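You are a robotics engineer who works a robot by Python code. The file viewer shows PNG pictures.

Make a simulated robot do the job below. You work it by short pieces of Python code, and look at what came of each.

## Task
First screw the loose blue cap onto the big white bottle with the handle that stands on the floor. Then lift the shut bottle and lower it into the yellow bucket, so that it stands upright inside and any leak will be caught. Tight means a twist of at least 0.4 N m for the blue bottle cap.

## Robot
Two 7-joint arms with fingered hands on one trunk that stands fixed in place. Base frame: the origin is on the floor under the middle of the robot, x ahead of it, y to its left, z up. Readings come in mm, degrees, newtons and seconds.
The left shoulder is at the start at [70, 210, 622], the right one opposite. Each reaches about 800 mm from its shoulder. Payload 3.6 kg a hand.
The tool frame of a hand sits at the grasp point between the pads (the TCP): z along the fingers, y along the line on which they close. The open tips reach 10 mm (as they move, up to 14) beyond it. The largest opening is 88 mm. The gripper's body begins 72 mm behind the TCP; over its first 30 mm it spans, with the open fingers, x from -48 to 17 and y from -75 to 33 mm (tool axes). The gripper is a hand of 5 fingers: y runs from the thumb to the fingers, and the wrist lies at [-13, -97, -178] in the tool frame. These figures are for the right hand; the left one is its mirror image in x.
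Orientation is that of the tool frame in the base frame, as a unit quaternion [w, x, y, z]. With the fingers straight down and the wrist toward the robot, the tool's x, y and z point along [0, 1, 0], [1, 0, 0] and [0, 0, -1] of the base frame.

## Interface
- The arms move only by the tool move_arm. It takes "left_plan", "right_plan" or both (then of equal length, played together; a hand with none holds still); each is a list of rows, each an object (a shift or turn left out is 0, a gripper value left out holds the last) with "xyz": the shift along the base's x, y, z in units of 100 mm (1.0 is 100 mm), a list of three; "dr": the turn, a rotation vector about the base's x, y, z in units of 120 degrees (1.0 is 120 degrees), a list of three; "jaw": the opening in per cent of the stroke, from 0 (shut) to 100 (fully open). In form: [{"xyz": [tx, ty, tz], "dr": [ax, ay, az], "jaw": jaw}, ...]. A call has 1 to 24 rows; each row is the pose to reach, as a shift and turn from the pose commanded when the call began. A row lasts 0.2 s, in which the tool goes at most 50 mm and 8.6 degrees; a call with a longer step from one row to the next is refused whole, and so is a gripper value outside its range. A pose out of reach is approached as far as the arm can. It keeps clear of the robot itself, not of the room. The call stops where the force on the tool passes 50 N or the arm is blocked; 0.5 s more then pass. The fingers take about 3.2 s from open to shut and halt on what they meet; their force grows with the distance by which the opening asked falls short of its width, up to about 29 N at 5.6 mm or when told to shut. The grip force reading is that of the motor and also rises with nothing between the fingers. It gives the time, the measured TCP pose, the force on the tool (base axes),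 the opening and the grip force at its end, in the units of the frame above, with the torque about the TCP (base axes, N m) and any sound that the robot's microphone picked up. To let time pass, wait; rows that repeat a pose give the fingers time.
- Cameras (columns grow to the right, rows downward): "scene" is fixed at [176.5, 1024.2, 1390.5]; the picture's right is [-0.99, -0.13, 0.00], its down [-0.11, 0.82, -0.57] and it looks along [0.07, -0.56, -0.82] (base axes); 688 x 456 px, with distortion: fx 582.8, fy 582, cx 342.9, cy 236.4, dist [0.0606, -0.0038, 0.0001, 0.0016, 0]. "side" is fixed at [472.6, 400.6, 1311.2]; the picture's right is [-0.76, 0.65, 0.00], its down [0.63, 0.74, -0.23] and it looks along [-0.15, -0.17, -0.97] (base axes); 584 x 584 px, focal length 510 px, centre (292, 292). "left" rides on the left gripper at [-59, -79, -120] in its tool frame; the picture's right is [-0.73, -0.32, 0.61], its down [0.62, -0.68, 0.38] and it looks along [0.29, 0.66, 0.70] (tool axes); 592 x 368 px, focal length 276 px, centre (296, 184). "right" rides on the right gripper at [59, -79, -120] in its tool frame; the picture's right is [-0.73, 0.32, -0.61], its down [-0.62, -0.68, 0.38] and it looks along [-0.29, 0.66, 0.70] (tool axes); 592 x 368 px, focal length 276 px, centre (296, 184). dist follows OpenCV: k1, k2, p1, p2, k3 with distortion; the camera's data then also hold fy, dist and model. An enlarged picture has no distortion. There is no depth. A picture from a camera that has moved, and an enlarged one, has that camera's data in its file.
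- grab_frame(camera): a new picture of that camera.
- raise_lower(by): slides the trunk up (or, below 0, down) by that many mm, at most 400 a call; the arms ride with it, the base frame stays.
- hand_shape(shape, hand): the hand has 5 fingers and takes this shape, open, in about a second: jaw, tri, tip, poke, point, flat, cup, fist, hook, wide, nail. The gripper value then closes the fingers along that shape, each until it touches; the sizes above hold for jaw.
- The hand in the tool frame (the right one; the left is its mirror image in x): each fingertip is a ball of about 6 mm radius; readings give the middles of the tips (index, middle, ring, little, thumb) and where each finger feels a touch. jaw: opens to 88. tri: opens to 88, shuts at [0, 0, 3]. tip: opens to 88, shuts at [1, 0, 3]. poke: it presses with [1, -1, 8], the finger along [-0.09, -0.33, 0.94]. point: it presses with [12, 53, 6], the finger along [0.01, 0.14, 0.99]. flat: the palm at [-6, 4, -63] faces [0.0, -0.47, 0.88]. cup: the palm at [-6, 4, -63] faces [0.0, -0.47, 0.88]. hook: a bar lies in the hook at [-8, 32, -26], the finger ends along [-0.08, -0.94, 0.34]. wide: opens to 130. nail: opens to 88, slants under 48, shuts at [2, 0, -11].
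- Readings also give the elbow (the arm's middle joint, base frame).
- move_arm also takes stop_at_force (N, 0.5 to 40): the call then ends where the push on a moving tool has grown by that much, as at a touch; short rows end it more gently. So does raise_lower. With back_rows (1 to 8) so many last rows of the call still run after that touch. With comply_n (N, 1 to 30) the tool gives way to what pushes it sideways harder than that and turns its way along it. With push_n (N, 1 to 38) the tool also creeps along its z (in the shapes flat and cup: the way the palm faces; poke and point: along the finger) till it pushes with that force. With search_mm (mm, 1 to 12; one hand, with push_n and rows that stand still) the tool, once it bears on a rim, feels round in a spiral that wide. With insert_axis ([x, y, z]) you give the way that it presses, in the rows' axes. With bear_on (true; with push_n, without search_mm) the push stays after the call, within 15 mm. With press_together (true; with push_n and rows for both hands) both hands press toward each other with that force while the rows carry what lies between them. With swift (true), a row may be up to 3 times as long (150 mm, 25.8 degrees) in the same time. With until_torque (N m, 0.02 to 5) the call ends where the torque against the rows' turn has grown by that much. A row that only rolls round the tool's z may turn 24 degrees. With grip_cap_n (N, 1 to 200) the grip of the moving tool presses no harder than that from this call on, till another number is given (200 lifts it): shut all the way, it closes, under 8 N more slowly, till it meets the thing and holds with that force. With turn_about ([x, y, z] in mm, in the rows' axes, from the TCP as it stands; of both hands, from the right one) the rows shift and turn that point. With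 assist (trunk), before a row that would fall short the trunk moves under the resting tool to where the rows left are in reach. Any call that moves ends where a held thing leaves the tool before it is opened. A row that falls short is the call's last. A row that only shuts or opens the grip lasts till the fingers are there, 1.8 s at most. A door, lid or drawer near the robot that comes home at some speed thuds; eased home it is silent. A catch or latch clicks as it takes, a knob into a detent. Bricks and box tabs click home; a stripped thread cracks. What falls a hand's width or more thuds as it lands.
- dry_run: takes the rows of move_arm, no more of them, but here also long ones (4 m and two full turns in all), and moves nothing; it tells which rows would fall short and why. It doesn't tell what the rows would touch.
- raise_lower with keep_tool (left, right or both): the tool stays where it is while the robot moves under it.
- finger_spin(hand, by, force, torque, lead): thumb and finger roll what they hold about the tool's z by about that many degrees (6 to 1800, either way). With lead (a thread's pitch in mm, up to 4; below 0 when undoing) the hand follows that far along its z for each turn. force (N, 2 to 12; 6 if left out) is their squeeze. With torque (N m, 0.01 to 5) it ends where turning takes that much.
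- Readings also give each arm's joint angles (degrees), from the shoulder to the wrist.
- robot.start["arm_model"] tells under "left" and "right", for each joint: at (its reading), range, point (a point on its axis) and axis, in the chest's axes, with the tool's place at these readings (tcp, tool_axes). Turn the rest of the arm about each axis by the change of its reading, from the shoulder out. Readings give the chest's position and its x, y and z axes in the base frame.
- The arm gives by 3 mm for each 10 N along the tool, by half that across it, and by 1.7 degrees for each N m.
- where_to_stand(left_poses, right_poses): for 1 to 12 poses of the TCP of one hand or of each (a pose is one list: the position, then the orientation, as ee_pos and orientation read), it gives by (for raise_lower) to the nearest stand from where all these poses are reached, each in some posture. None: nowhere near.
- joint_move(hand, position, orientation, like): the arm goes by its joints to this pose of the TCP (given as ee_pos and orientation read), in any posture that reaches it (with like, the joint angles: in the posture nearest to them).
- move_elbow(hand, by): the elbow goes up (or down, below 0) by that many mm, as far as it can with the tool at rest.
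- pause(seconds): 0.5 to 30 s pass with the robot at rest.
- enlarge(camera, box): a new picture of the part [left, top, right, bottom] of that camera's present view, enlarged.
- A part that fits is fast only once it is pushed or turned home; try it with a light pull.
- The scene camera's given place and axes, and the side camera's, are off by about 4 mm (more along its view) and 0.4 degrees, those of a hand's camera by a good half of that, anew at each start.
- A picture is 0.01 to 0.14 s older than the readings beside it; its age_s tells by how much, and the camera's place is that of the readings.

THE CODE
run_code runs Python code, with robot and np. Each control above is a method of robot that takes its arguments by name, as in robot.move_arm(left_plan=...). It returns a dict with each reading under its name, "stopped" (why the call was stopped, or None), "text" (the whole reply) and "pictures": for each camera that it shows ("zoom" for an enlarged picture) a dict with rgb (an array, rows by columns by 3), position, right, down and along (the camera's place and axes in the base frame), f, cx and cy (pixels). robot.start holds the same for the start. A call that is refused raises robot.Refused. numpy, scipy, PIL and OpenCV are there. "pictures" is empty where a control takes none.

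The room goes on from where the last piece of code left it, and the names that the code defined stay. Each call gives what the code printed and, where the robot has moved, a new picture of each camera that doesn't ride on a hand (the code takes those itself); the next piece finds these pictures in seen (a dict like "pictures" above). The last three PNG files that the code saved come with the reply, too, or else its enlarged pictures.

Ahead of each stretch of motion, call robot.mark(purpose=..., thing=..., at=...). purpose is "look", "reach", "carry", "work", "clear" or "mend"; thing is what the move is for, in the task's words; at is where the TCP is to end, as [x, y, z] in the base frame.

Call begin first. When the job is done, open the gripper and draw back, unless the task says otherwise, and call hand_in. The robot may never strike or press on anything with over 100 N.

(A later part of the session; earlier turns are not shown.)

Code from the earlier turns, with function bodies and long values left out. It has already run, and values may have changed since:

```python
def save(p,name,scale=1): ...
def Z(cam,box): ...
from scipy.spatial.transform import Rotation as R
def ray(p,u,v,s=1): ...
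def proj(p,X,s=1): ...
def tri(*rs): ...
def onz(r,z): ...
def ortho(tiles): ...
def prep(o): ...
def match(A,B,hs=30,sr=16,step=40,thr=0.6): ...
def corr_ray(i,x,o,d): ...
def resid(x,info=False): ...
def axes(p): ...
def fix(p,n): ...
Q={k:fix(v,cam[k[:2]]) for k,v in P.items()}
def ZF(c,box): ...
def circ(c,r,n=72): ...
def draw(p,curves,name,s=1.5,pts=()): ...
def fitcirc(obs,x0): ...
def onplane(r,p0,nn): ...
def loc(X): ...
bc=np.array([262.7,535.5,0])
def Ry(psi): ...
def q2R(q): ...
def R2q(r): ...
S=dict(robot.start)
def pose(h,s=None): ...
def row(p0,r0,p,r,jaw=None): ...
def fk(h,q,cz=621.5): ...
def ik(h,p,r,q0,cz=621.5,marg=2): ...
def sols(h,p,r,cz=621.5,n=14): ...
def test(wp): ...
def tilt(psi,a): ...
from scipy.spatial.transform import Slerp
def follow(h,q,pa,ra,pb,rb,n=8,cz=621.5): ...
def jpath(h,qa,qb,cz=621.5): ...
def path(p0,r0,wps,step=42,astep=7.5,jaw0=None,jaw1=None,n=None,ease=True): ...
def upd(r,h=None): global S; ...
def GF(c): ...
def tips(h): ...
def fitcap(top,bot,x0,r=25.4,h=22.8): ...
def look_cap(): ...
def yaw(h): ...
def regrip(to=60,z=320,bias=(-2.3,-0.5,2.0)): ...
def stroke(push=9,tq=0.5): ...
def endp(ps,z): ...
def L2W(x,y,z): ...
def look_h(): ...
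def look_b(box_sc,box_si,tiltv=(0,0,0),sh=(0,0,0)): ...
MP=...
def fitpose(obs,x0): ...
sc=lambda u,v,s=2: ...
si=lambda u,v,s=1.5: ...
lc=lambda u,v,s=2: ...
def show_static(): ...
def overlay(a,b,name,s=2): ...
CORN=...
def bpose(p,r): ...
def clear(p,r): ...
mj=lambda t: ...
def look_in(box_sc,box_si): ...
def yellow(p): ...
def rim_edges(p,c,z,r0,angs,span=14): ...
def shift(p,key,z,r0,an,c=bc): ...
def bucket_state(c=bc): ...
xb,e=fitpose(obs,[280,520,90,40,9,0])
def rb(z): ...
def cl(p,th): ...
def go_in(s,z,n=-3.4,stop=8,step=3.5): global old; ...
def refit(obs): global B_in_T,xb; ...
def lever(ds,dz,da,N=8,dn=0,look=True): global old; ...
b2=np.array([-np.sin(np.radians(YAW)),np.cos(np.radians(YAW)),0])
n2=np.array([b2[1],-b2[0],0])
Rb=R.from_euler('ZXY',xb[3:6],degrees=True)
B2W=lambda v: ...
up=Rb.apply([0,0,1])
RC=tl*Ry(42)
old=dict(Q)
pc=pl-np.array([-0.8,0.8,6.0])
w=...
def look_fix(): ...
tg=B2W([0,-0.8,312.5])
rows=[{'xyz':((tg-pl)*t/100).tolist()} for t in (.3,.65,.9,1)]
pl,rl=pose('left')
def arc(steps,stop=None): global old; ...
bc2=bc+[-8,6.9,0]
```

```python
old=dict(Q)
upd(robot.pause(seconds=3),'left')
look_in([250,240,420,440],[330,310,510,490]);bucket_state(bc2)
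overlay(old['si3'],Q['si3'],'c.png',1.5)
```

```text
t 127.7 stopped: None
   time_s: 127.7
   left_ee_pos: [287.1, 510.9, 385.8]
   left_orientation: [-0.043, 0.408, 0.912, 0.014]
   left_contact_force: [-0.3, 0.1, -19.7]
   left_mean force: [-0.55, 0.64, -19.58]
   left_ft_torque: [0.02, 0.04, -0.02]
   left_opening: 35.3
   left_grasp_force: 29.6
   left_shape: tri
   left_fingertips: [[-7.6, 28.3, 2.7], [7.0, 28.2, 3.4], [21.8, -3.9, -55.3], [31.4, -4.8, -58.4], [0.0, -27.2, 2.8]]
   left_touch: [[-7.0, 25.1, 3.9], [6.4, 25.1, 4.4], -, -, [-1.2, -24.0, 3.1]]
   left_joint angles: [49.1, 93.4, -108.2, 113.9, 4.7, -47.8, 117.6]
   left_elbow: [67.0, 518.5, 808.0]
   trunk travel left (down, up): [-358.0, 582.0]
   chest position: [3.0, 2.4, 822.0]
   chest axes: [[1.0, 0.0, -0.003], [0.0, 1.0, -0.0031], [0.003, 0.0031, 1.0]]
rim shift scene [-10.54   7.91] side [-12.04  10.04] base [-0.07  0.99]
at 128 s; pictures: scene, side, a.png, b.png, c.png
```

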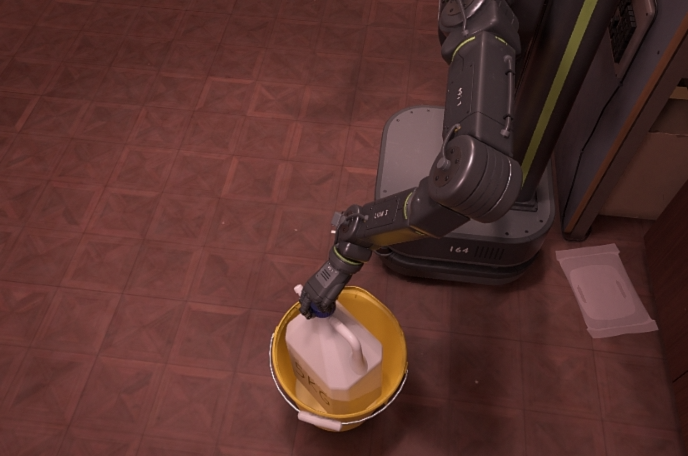

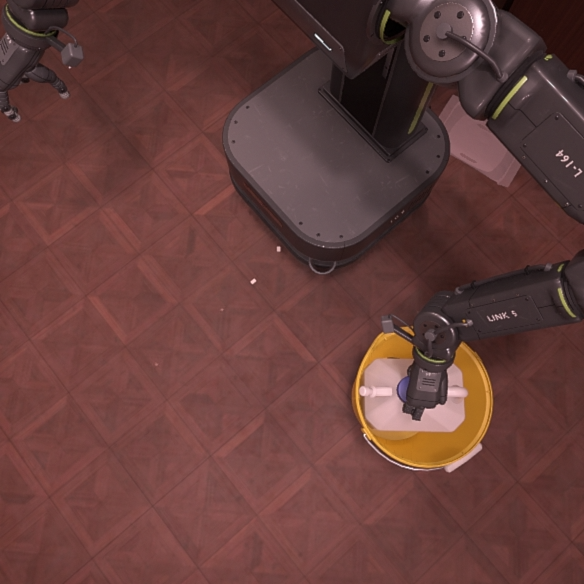

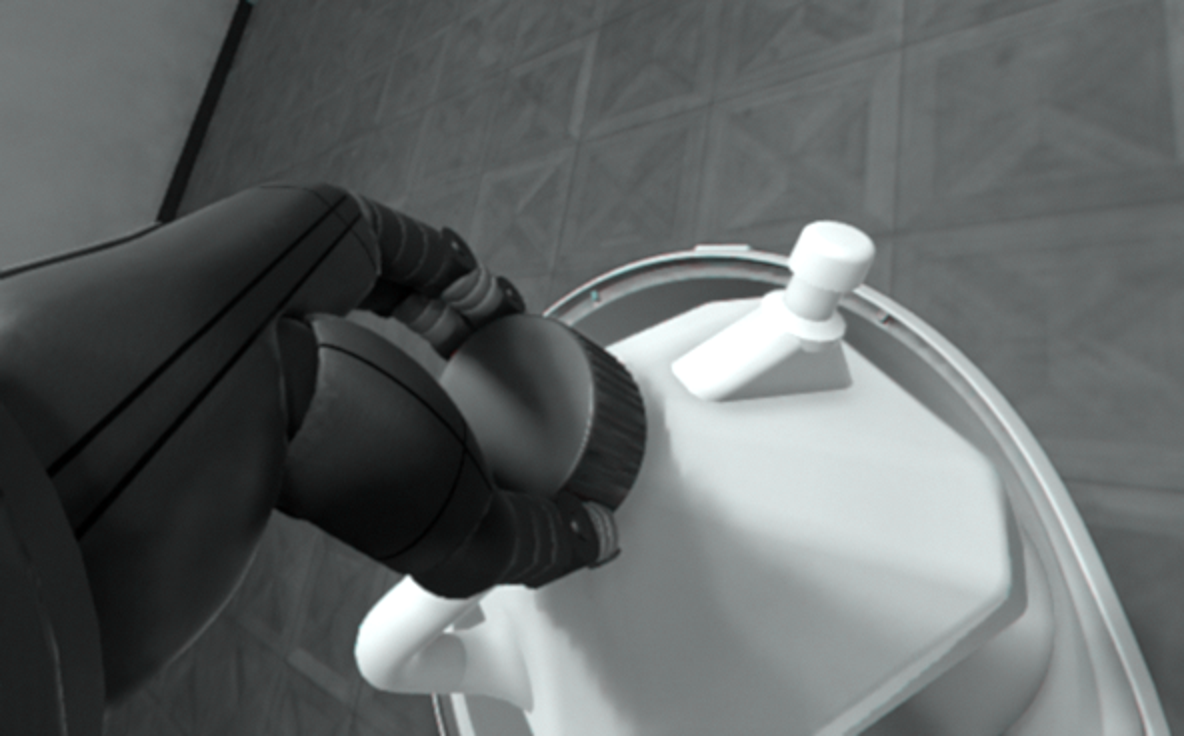

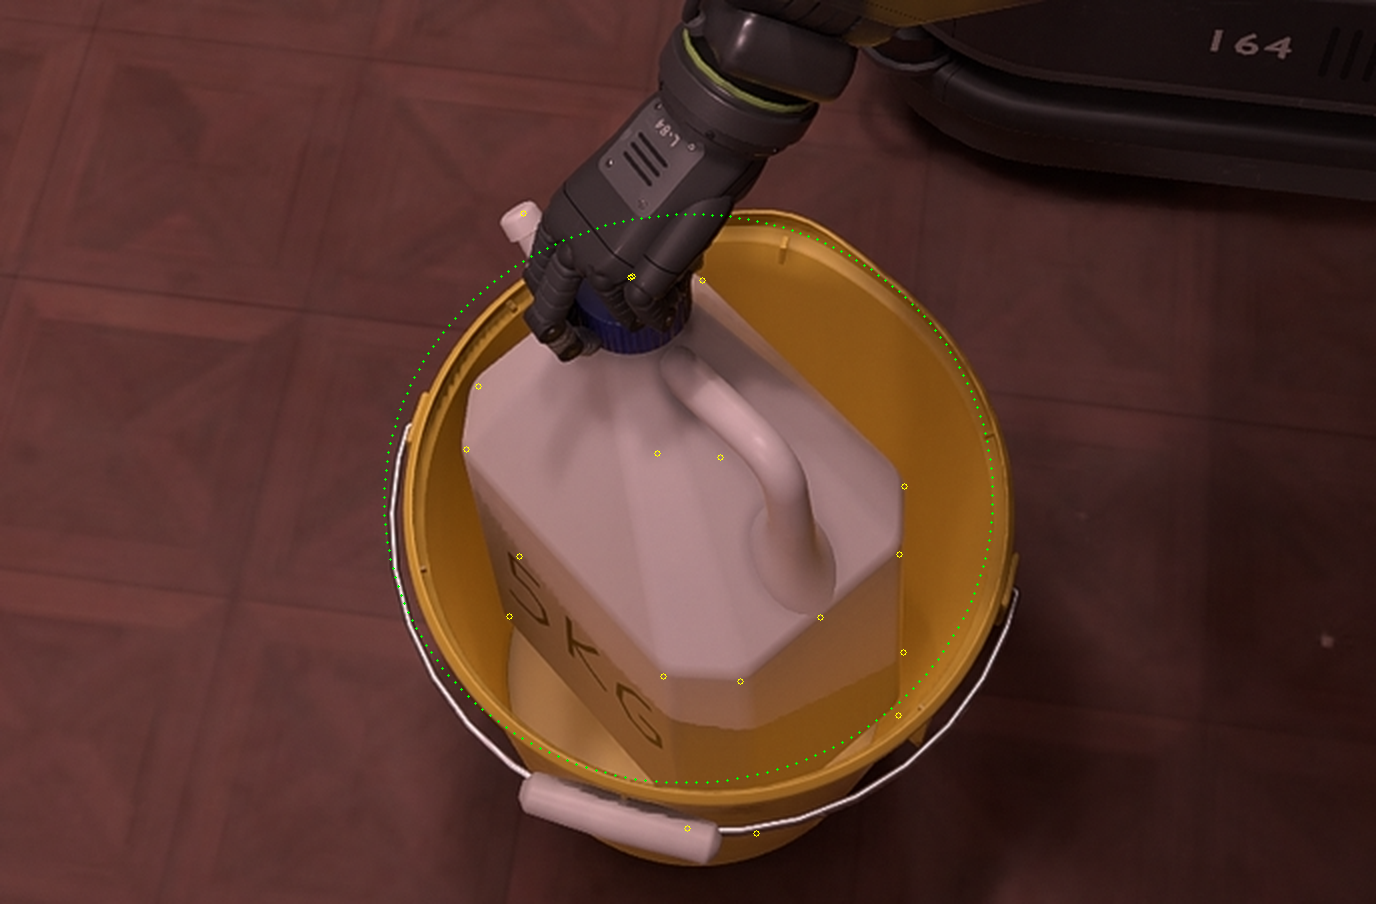

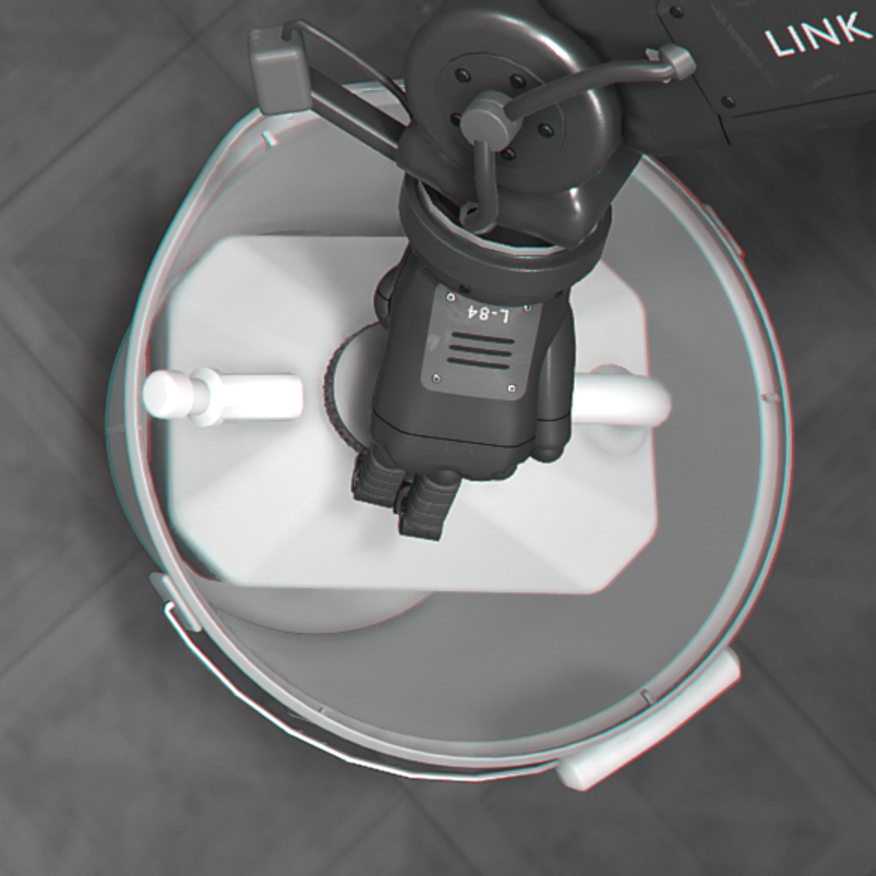

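```python
A1=ZF('left',[440,120,540,230]);old=dict(Q)
upd(robot.pause(seconds=8),'left')
A2=ZF('left',[440,120,540,230])
look_in([250,240,420,440],[330,310,510,490]);bucket_state(bc2)
overlay(old['si3'],Q['si3'],'c.png',1.5);overlay(A1,A2,'a.png')
```

```text
t 135.7 stopped: None
   time_s: 135.7
   left_ee_pos: [287.1, 510.9, 386.0]
   left_orientation: [-0.043, 0.408, 0.912, 0.013]
   left_contact_force: [0.1, 0.5, -18.1]
   left_mean force: [-0.05, 0.56, -18.57]
   left_ft_torque: [-0.04, 0.03, -0.02]
   left_opening: 35.3
   left_grasp_force: 29.0
   left_shape: tri
   left_fingertips: [[-7.6, 28.3, 2.7], [7.0, 28.2, 3.4], [21.8, -3.9, -55.3], [31.4, -4.8, -58.4], [0.0, -27.2, 2.8]]
   left_touch: [[-7.0, 25.9, 3.7], [5.8, 24.9, 4.2], -, -, [-1.4, -24.2, 3.3]]
   left_joint angles: [49.1, 93.5, -108.1, 113.9, 4.7, -47.7, 117.4]
   left_elbow: [67.0, 518.5, 808.0]
   trunk travel left (down, up): [-358.0, 582.0]
   chest position: [2.9, 2.4, 822.0]
   chest axes: [[1.0, 0.0, -0.0029], [0.0, 1.0, -0.003], [0.0029, 0.003, 1.0]]
rim shift scene [-11.01   6.6 ] side [-12.25   8.75] base [-10.82   7.61]
at 136 s; pictures: scene, side, b.png, c.png, a.png
```

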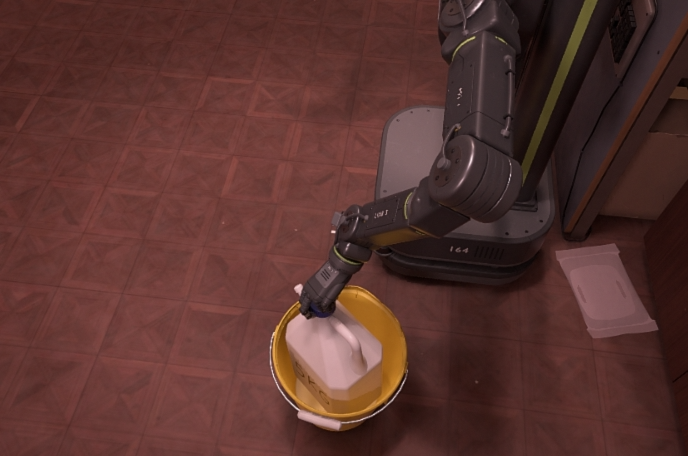

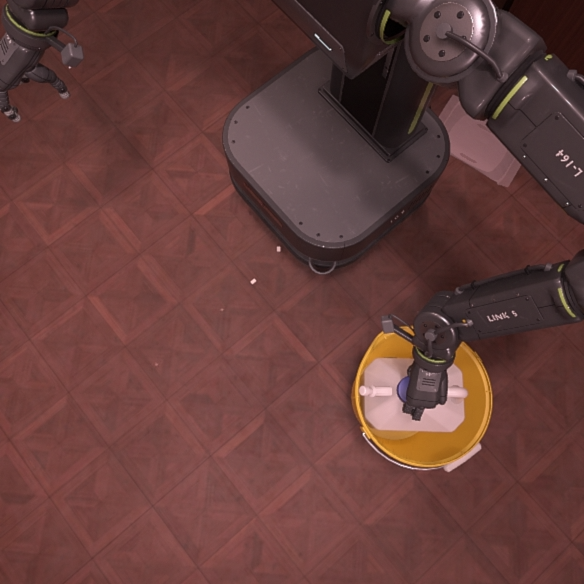

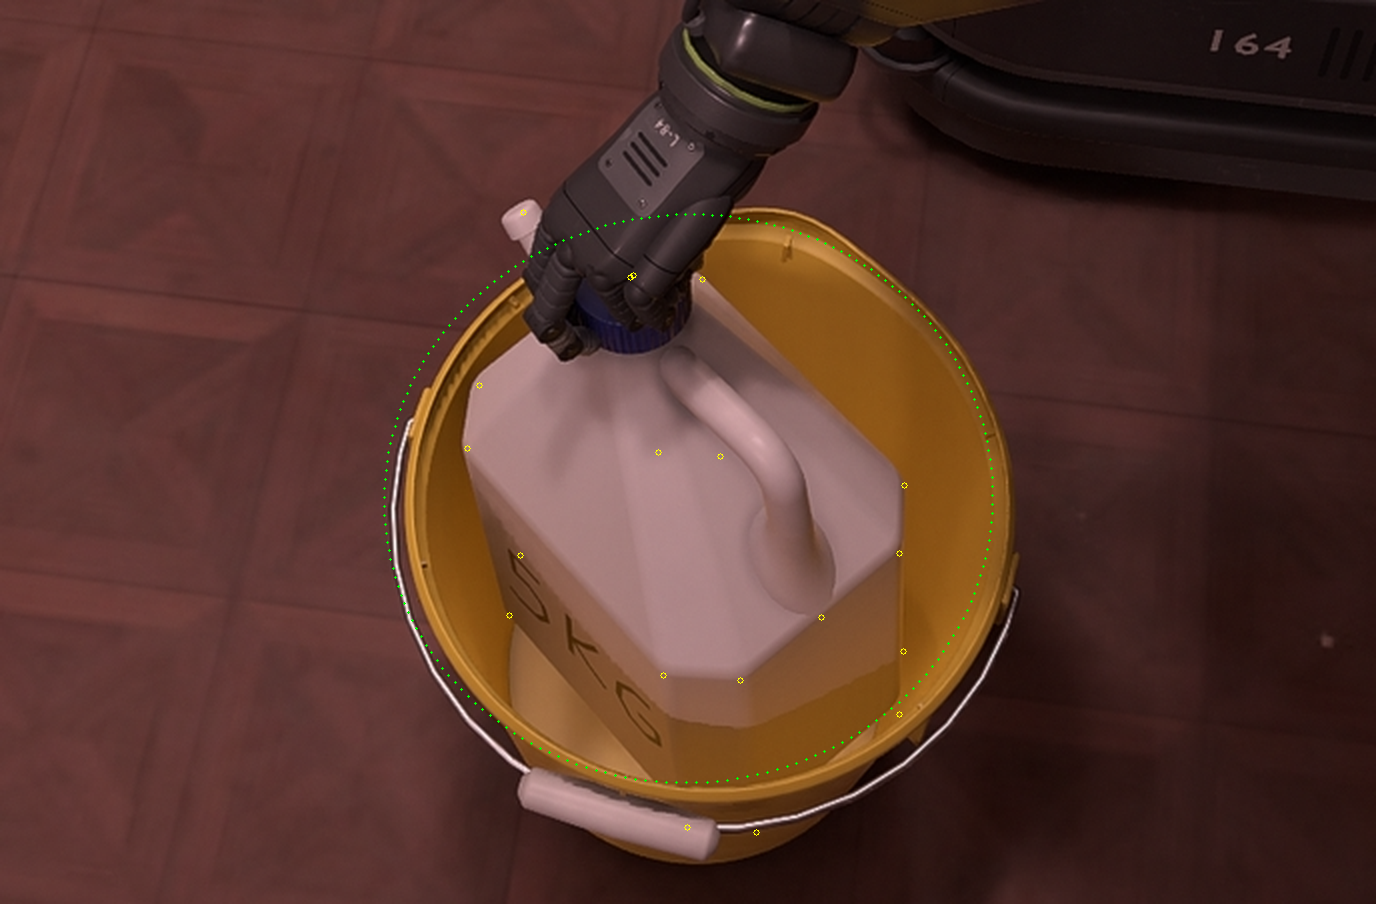

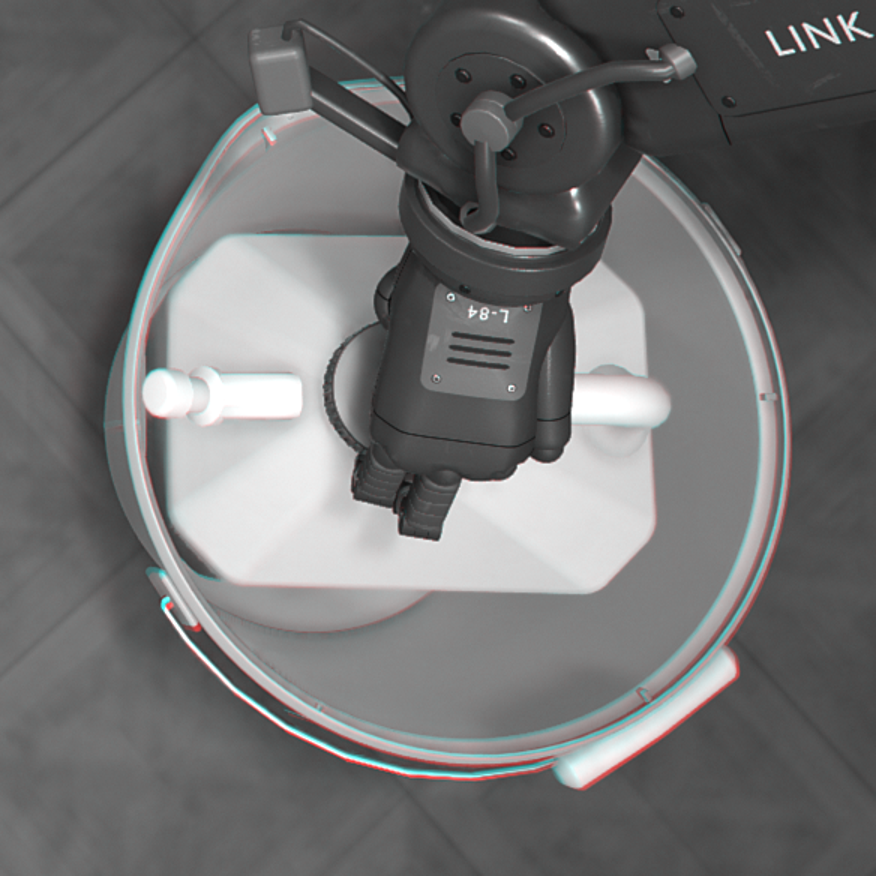

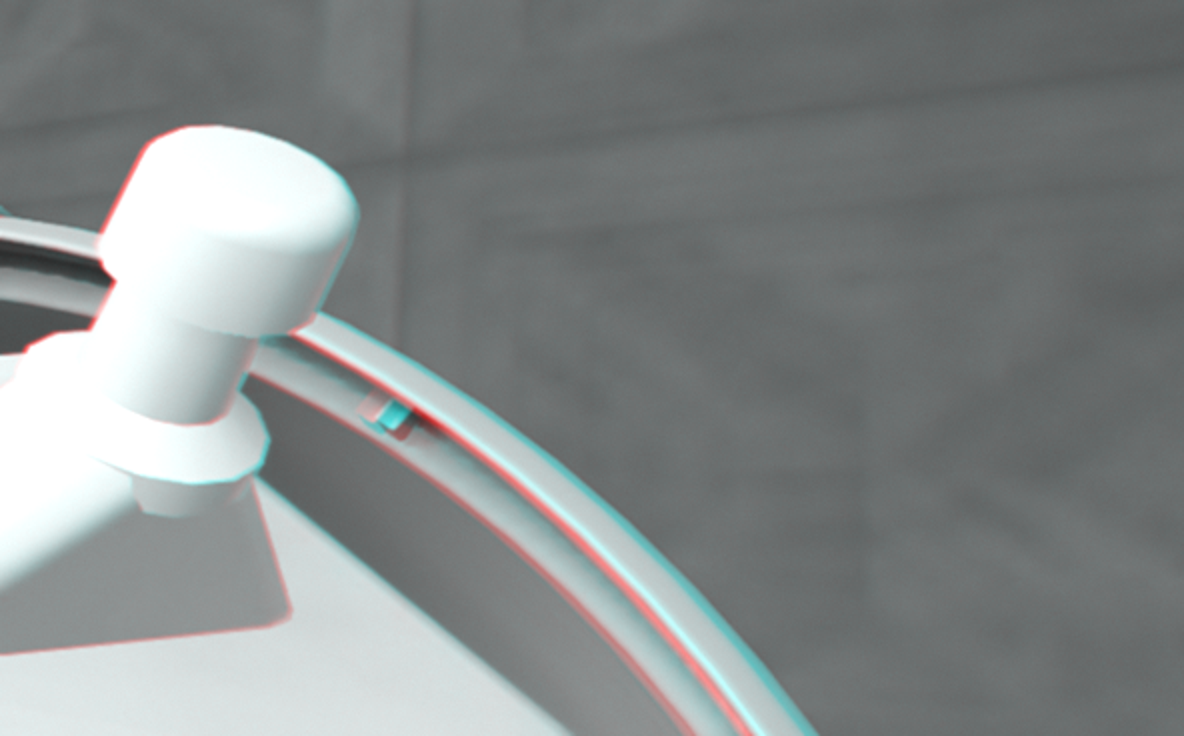

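```python
arc([(0,0,1,0),(0,0,2,0.2),(0.5,0,3,.5),(1,0,4,.8),(2,0,5,1.1),(3,0,6,1.4),(4,0,7,1.7),(5,0,8,2)])
```

```text
t 137.7 stopped: None
   time_s: 137.7
   left_ee_pos: [284.5, 514.4, 393.1]
   left_orientation: [-0.026, 0.406, 0.914, 0.007]
   left_contact_force: [-0.8, 0.4, -21.1]
   left_ft_torque: [-0.02, 0.05, 0.03]
   left_opening: 35.1
   left_grasp_force: 28.6
   left_shape: tri
   left_fingertips: [[-7.2, 27.9, 3.1], [7.0, 28.2, 3.4], [21.8, -3.9, -55.3], [31.4, -4.8, -58.4], [0.0, -27.2, 2.8]]
   left_touch: [[-7.1, 25.2, 3.7], [5.5, 25.1, 4.1], -, -, [-0.4, -24.0, 3.3]]
   left_joint angles: [49.1, 95.9, -108.1, 114.6, 3.3, -44.9, 119.1]
   left_elbow: [60.6, 519.4, 815.4]
   left joints allow a turn about the tool's z of: [330.0, -60.0]
   trunk travel left (down, up): [-358.0, 582.0]
   chest position: [3.0, 2.6, 822.0]
   chest axes: [[1.0, 0.0, -0.003], [0.0, 1.0, -0.0034], [0.003, 0.0034, 1.0]]
s,n,z -40.890294390001245 -0.15435251547431061 393.1 F b,n,z 0.8578823053203358 -0.25305720740233056 -21.1 M 0.022927717879708556 0.048726992035508336 0.03
rim shift scene [-8.41  1.3 ] side [-10.17   6.75] base [-6.8   8.08]
at 138 s; pictures: scene, side, a.png, b.png, c.png
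```

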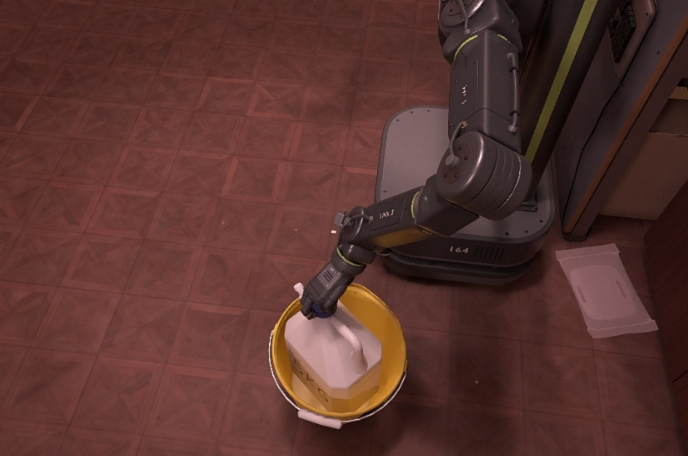

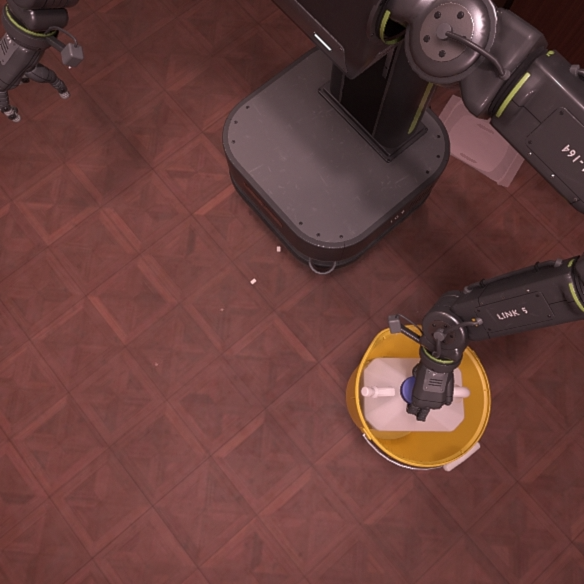

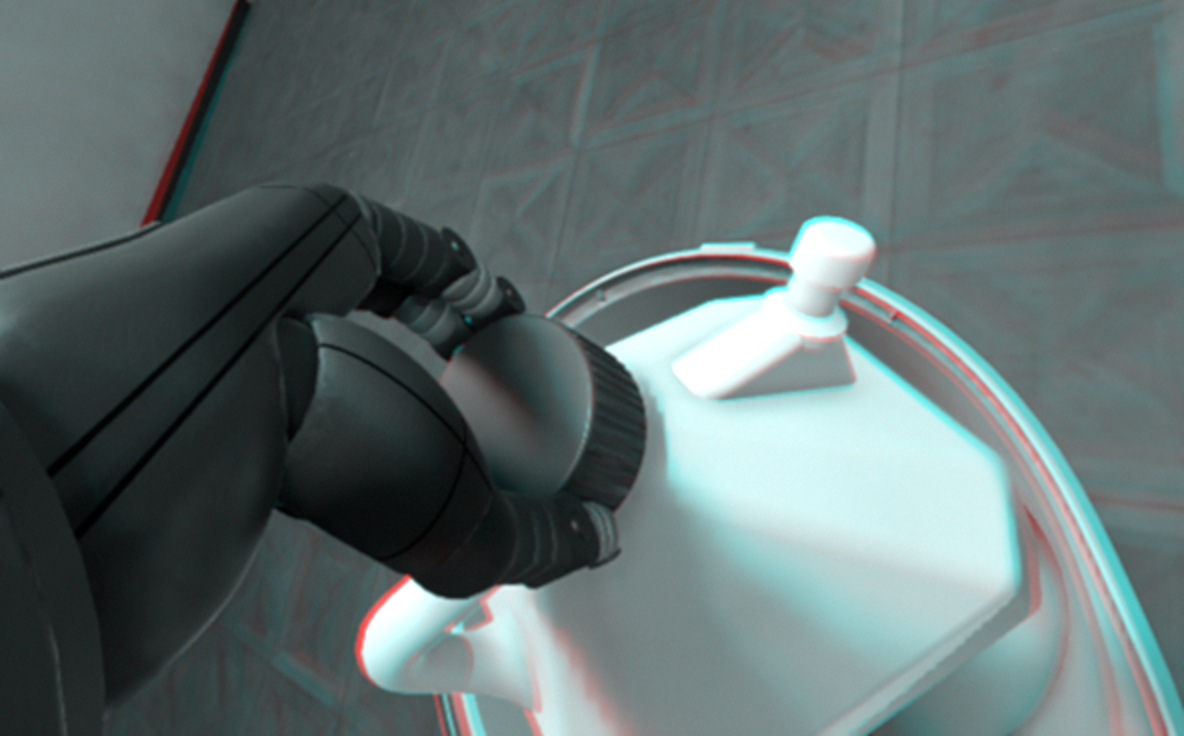

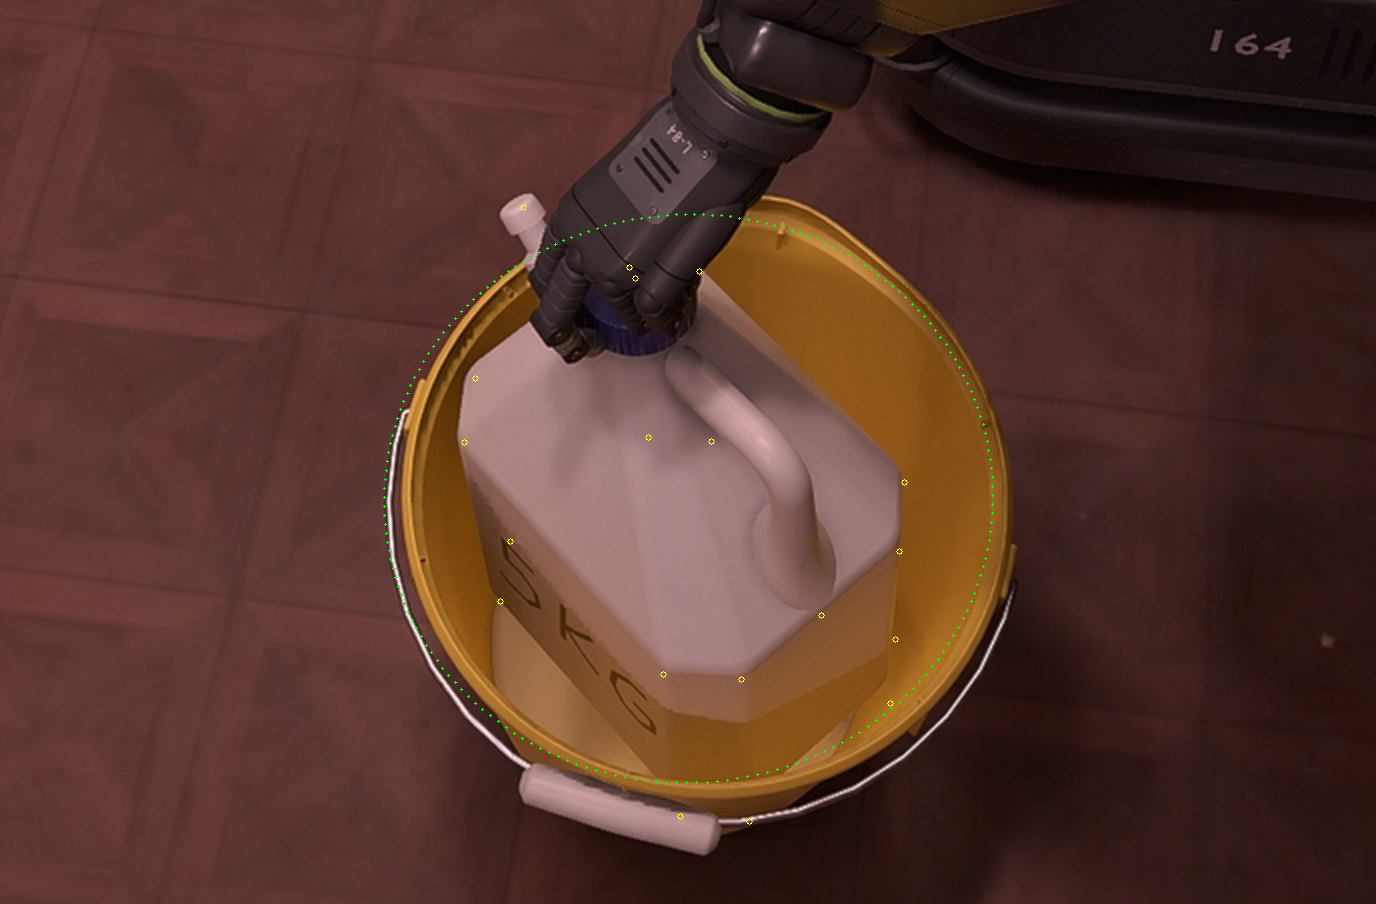

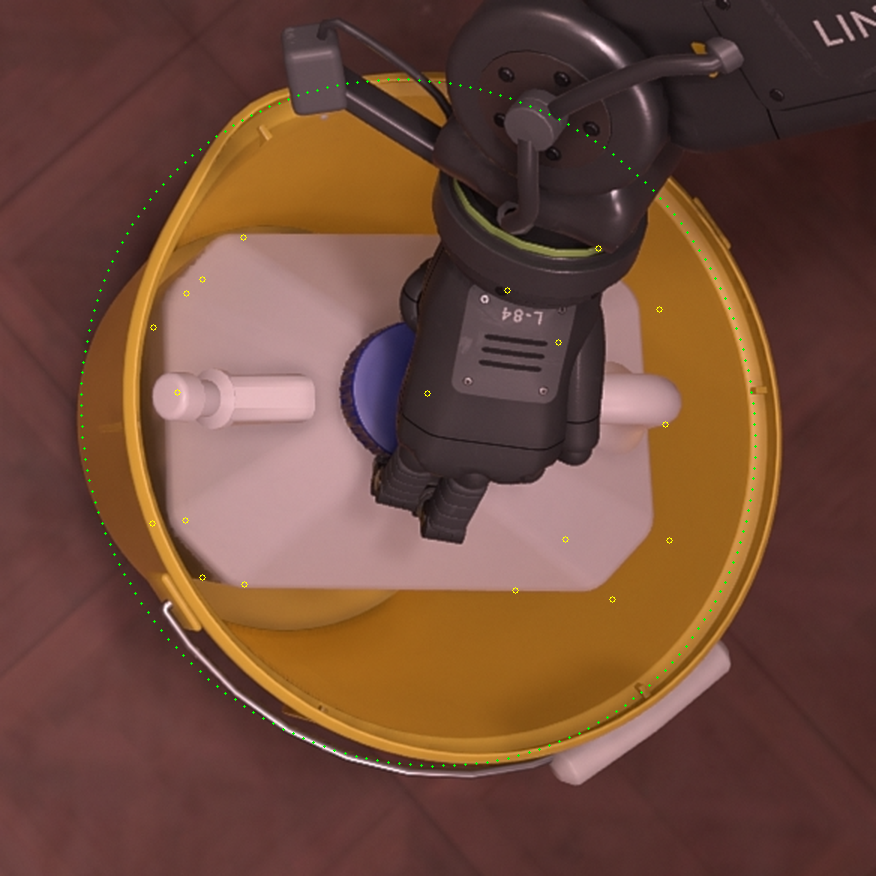

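```python
def wait(t):
    global old
    A1=ZF('left',[440,120,540,230]);old=dict(Q)
    upd(robot.pause(seconds=t),'left')
    A2=ZF('left',[440,120,540,230])
    look_in([250,240,420,440],[330,310,510,490]);bucket_state(bc2)
    overlay(old['si3'],Q['si3'],'c.png',1.5);overlay(A1,A2,'a.png')
wait(6)
```

```text
t 143.7 stopped: None
   time_s: 143.7
   left_ee_pos: [284.3, 514.4, 393.4]
   left_orientation: [-0.025, 0.407, 0.913, 0.008]
   left_contact_force: [0.9, 0.4, -21.0]
   left_mean force: [-0.29, 0.26, -21.13]
   left_ft_torque: [-0.03, -0.01, 0.0]
   left_opening: 35.1
   left_grasp_force: 29.1
   left_shape: tri
   left_fingertips: [[-7.2, 27.9, 3.1], [7.0, 28.2, 3.4], [21.8, -3.9, -55.3], [31.4, -4.8, -58.4], [-2.1, -26.4, 2.7]]
   left_touch: [[-6.7, 26.0, 3.7], [6.6, 25.2, 3.7], -, -, [-2.8, -24.6, 3.4]]
   left_joint angles: [49.1, 96.0, -108.2, 114.7, 3.0, -44.8, 119.3]
   left_elbow: [60.6, 519.4, 815.4]
   trunk travel left (down, up): [-358.0, 582.0]
   chest position: [3.0, 2.6, 822.0]
   chest axes: [[1.0, 0.0, -0.0031], [0.0, 1.0, -0.0034], [0.0031, 0.0034, 1.0]]
rim shift scene [-11.64  11.96] side [-7.89 16.86] base [-16.33   5.38]
at 144 s; pictures: scene, side, b.png, c.png, a.png
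```

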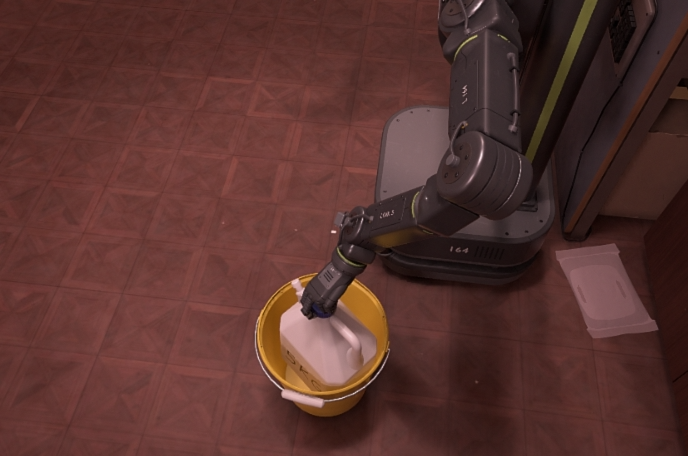

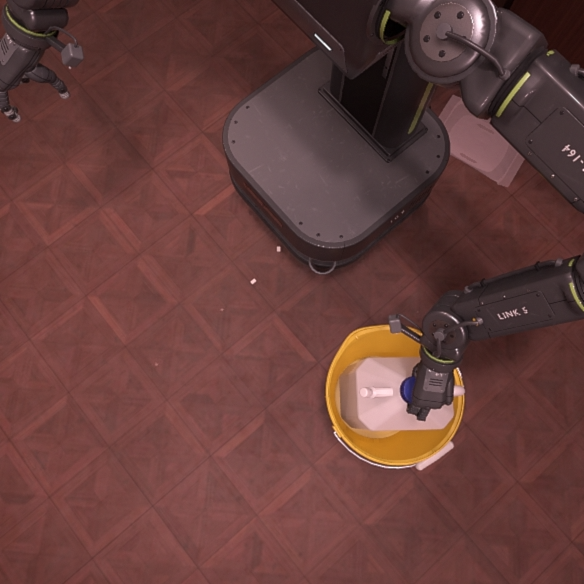

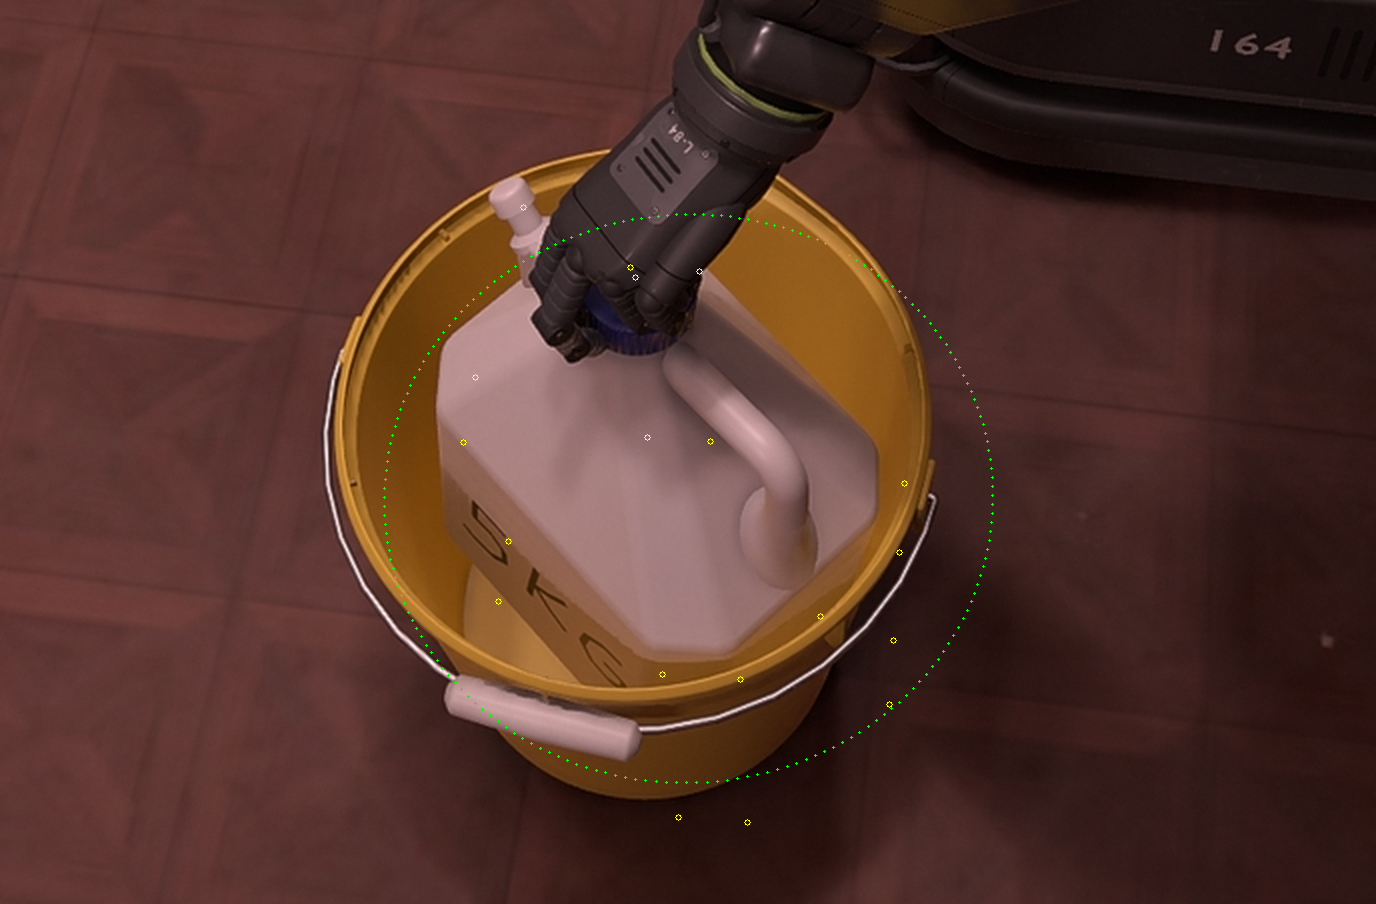

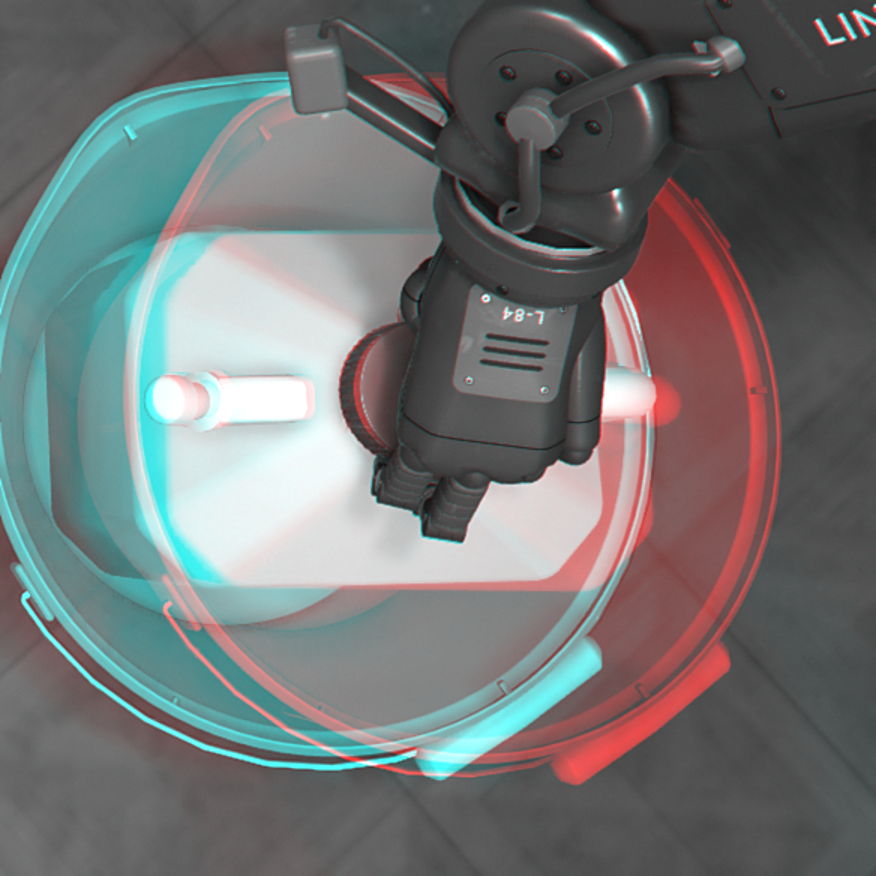

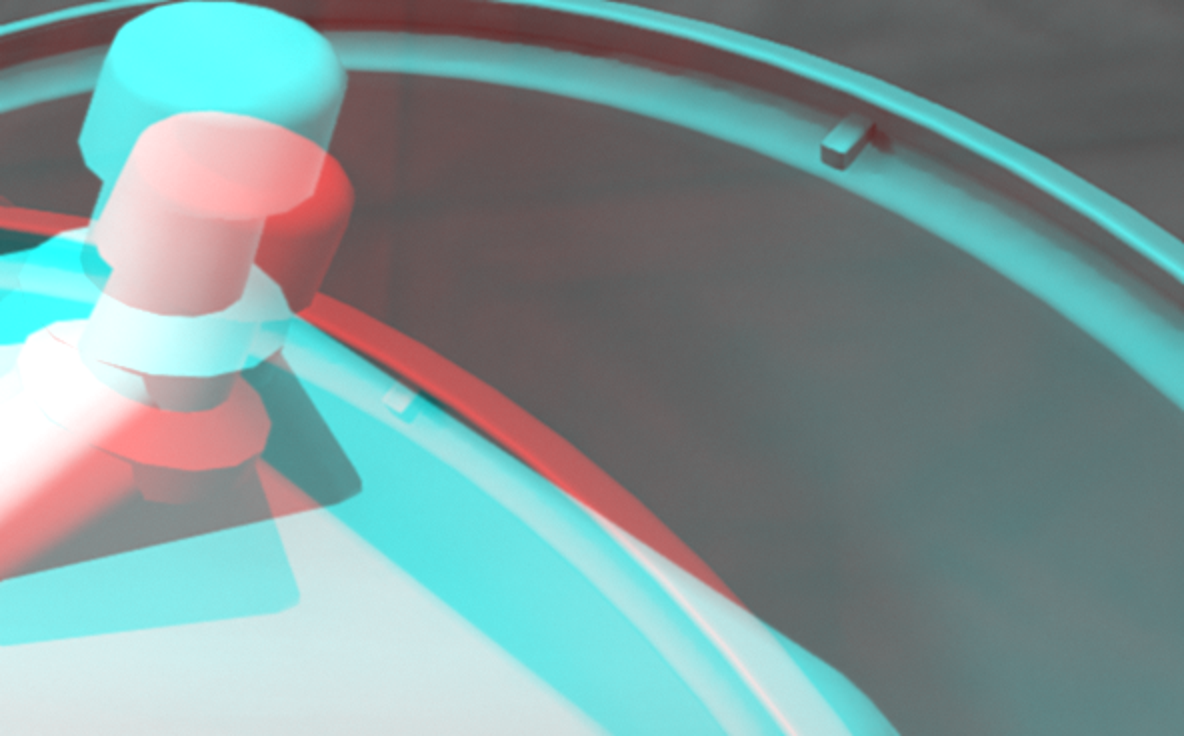

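```python
Q['l1']=ZF('left',[230,40,592,368]);Q['sc3']=ZF('scene',[240,240,420,440]);Q['si3']=ZF('side',[315,305,505,495])
c=bc+[31,-30,0]
for i in range(2): c=bc+np.r_[bucket_state(c),0]
save(Q['l1'],'a.png',2);save(Q['sc3'],'b.png',2);save(Q['si3'],'c.png',1.5)
```

```text
rim shift scene [ 30.75 -31.07] side [ 30.54 -30.81] base [ 30.48 -30.59]
rim shift scene [ 30.76 -31.09] side [ 30.54 -30.8 ] base [ 30.47 -30.55]
at 144 s; pictures: a.png, b.png, c.png
```

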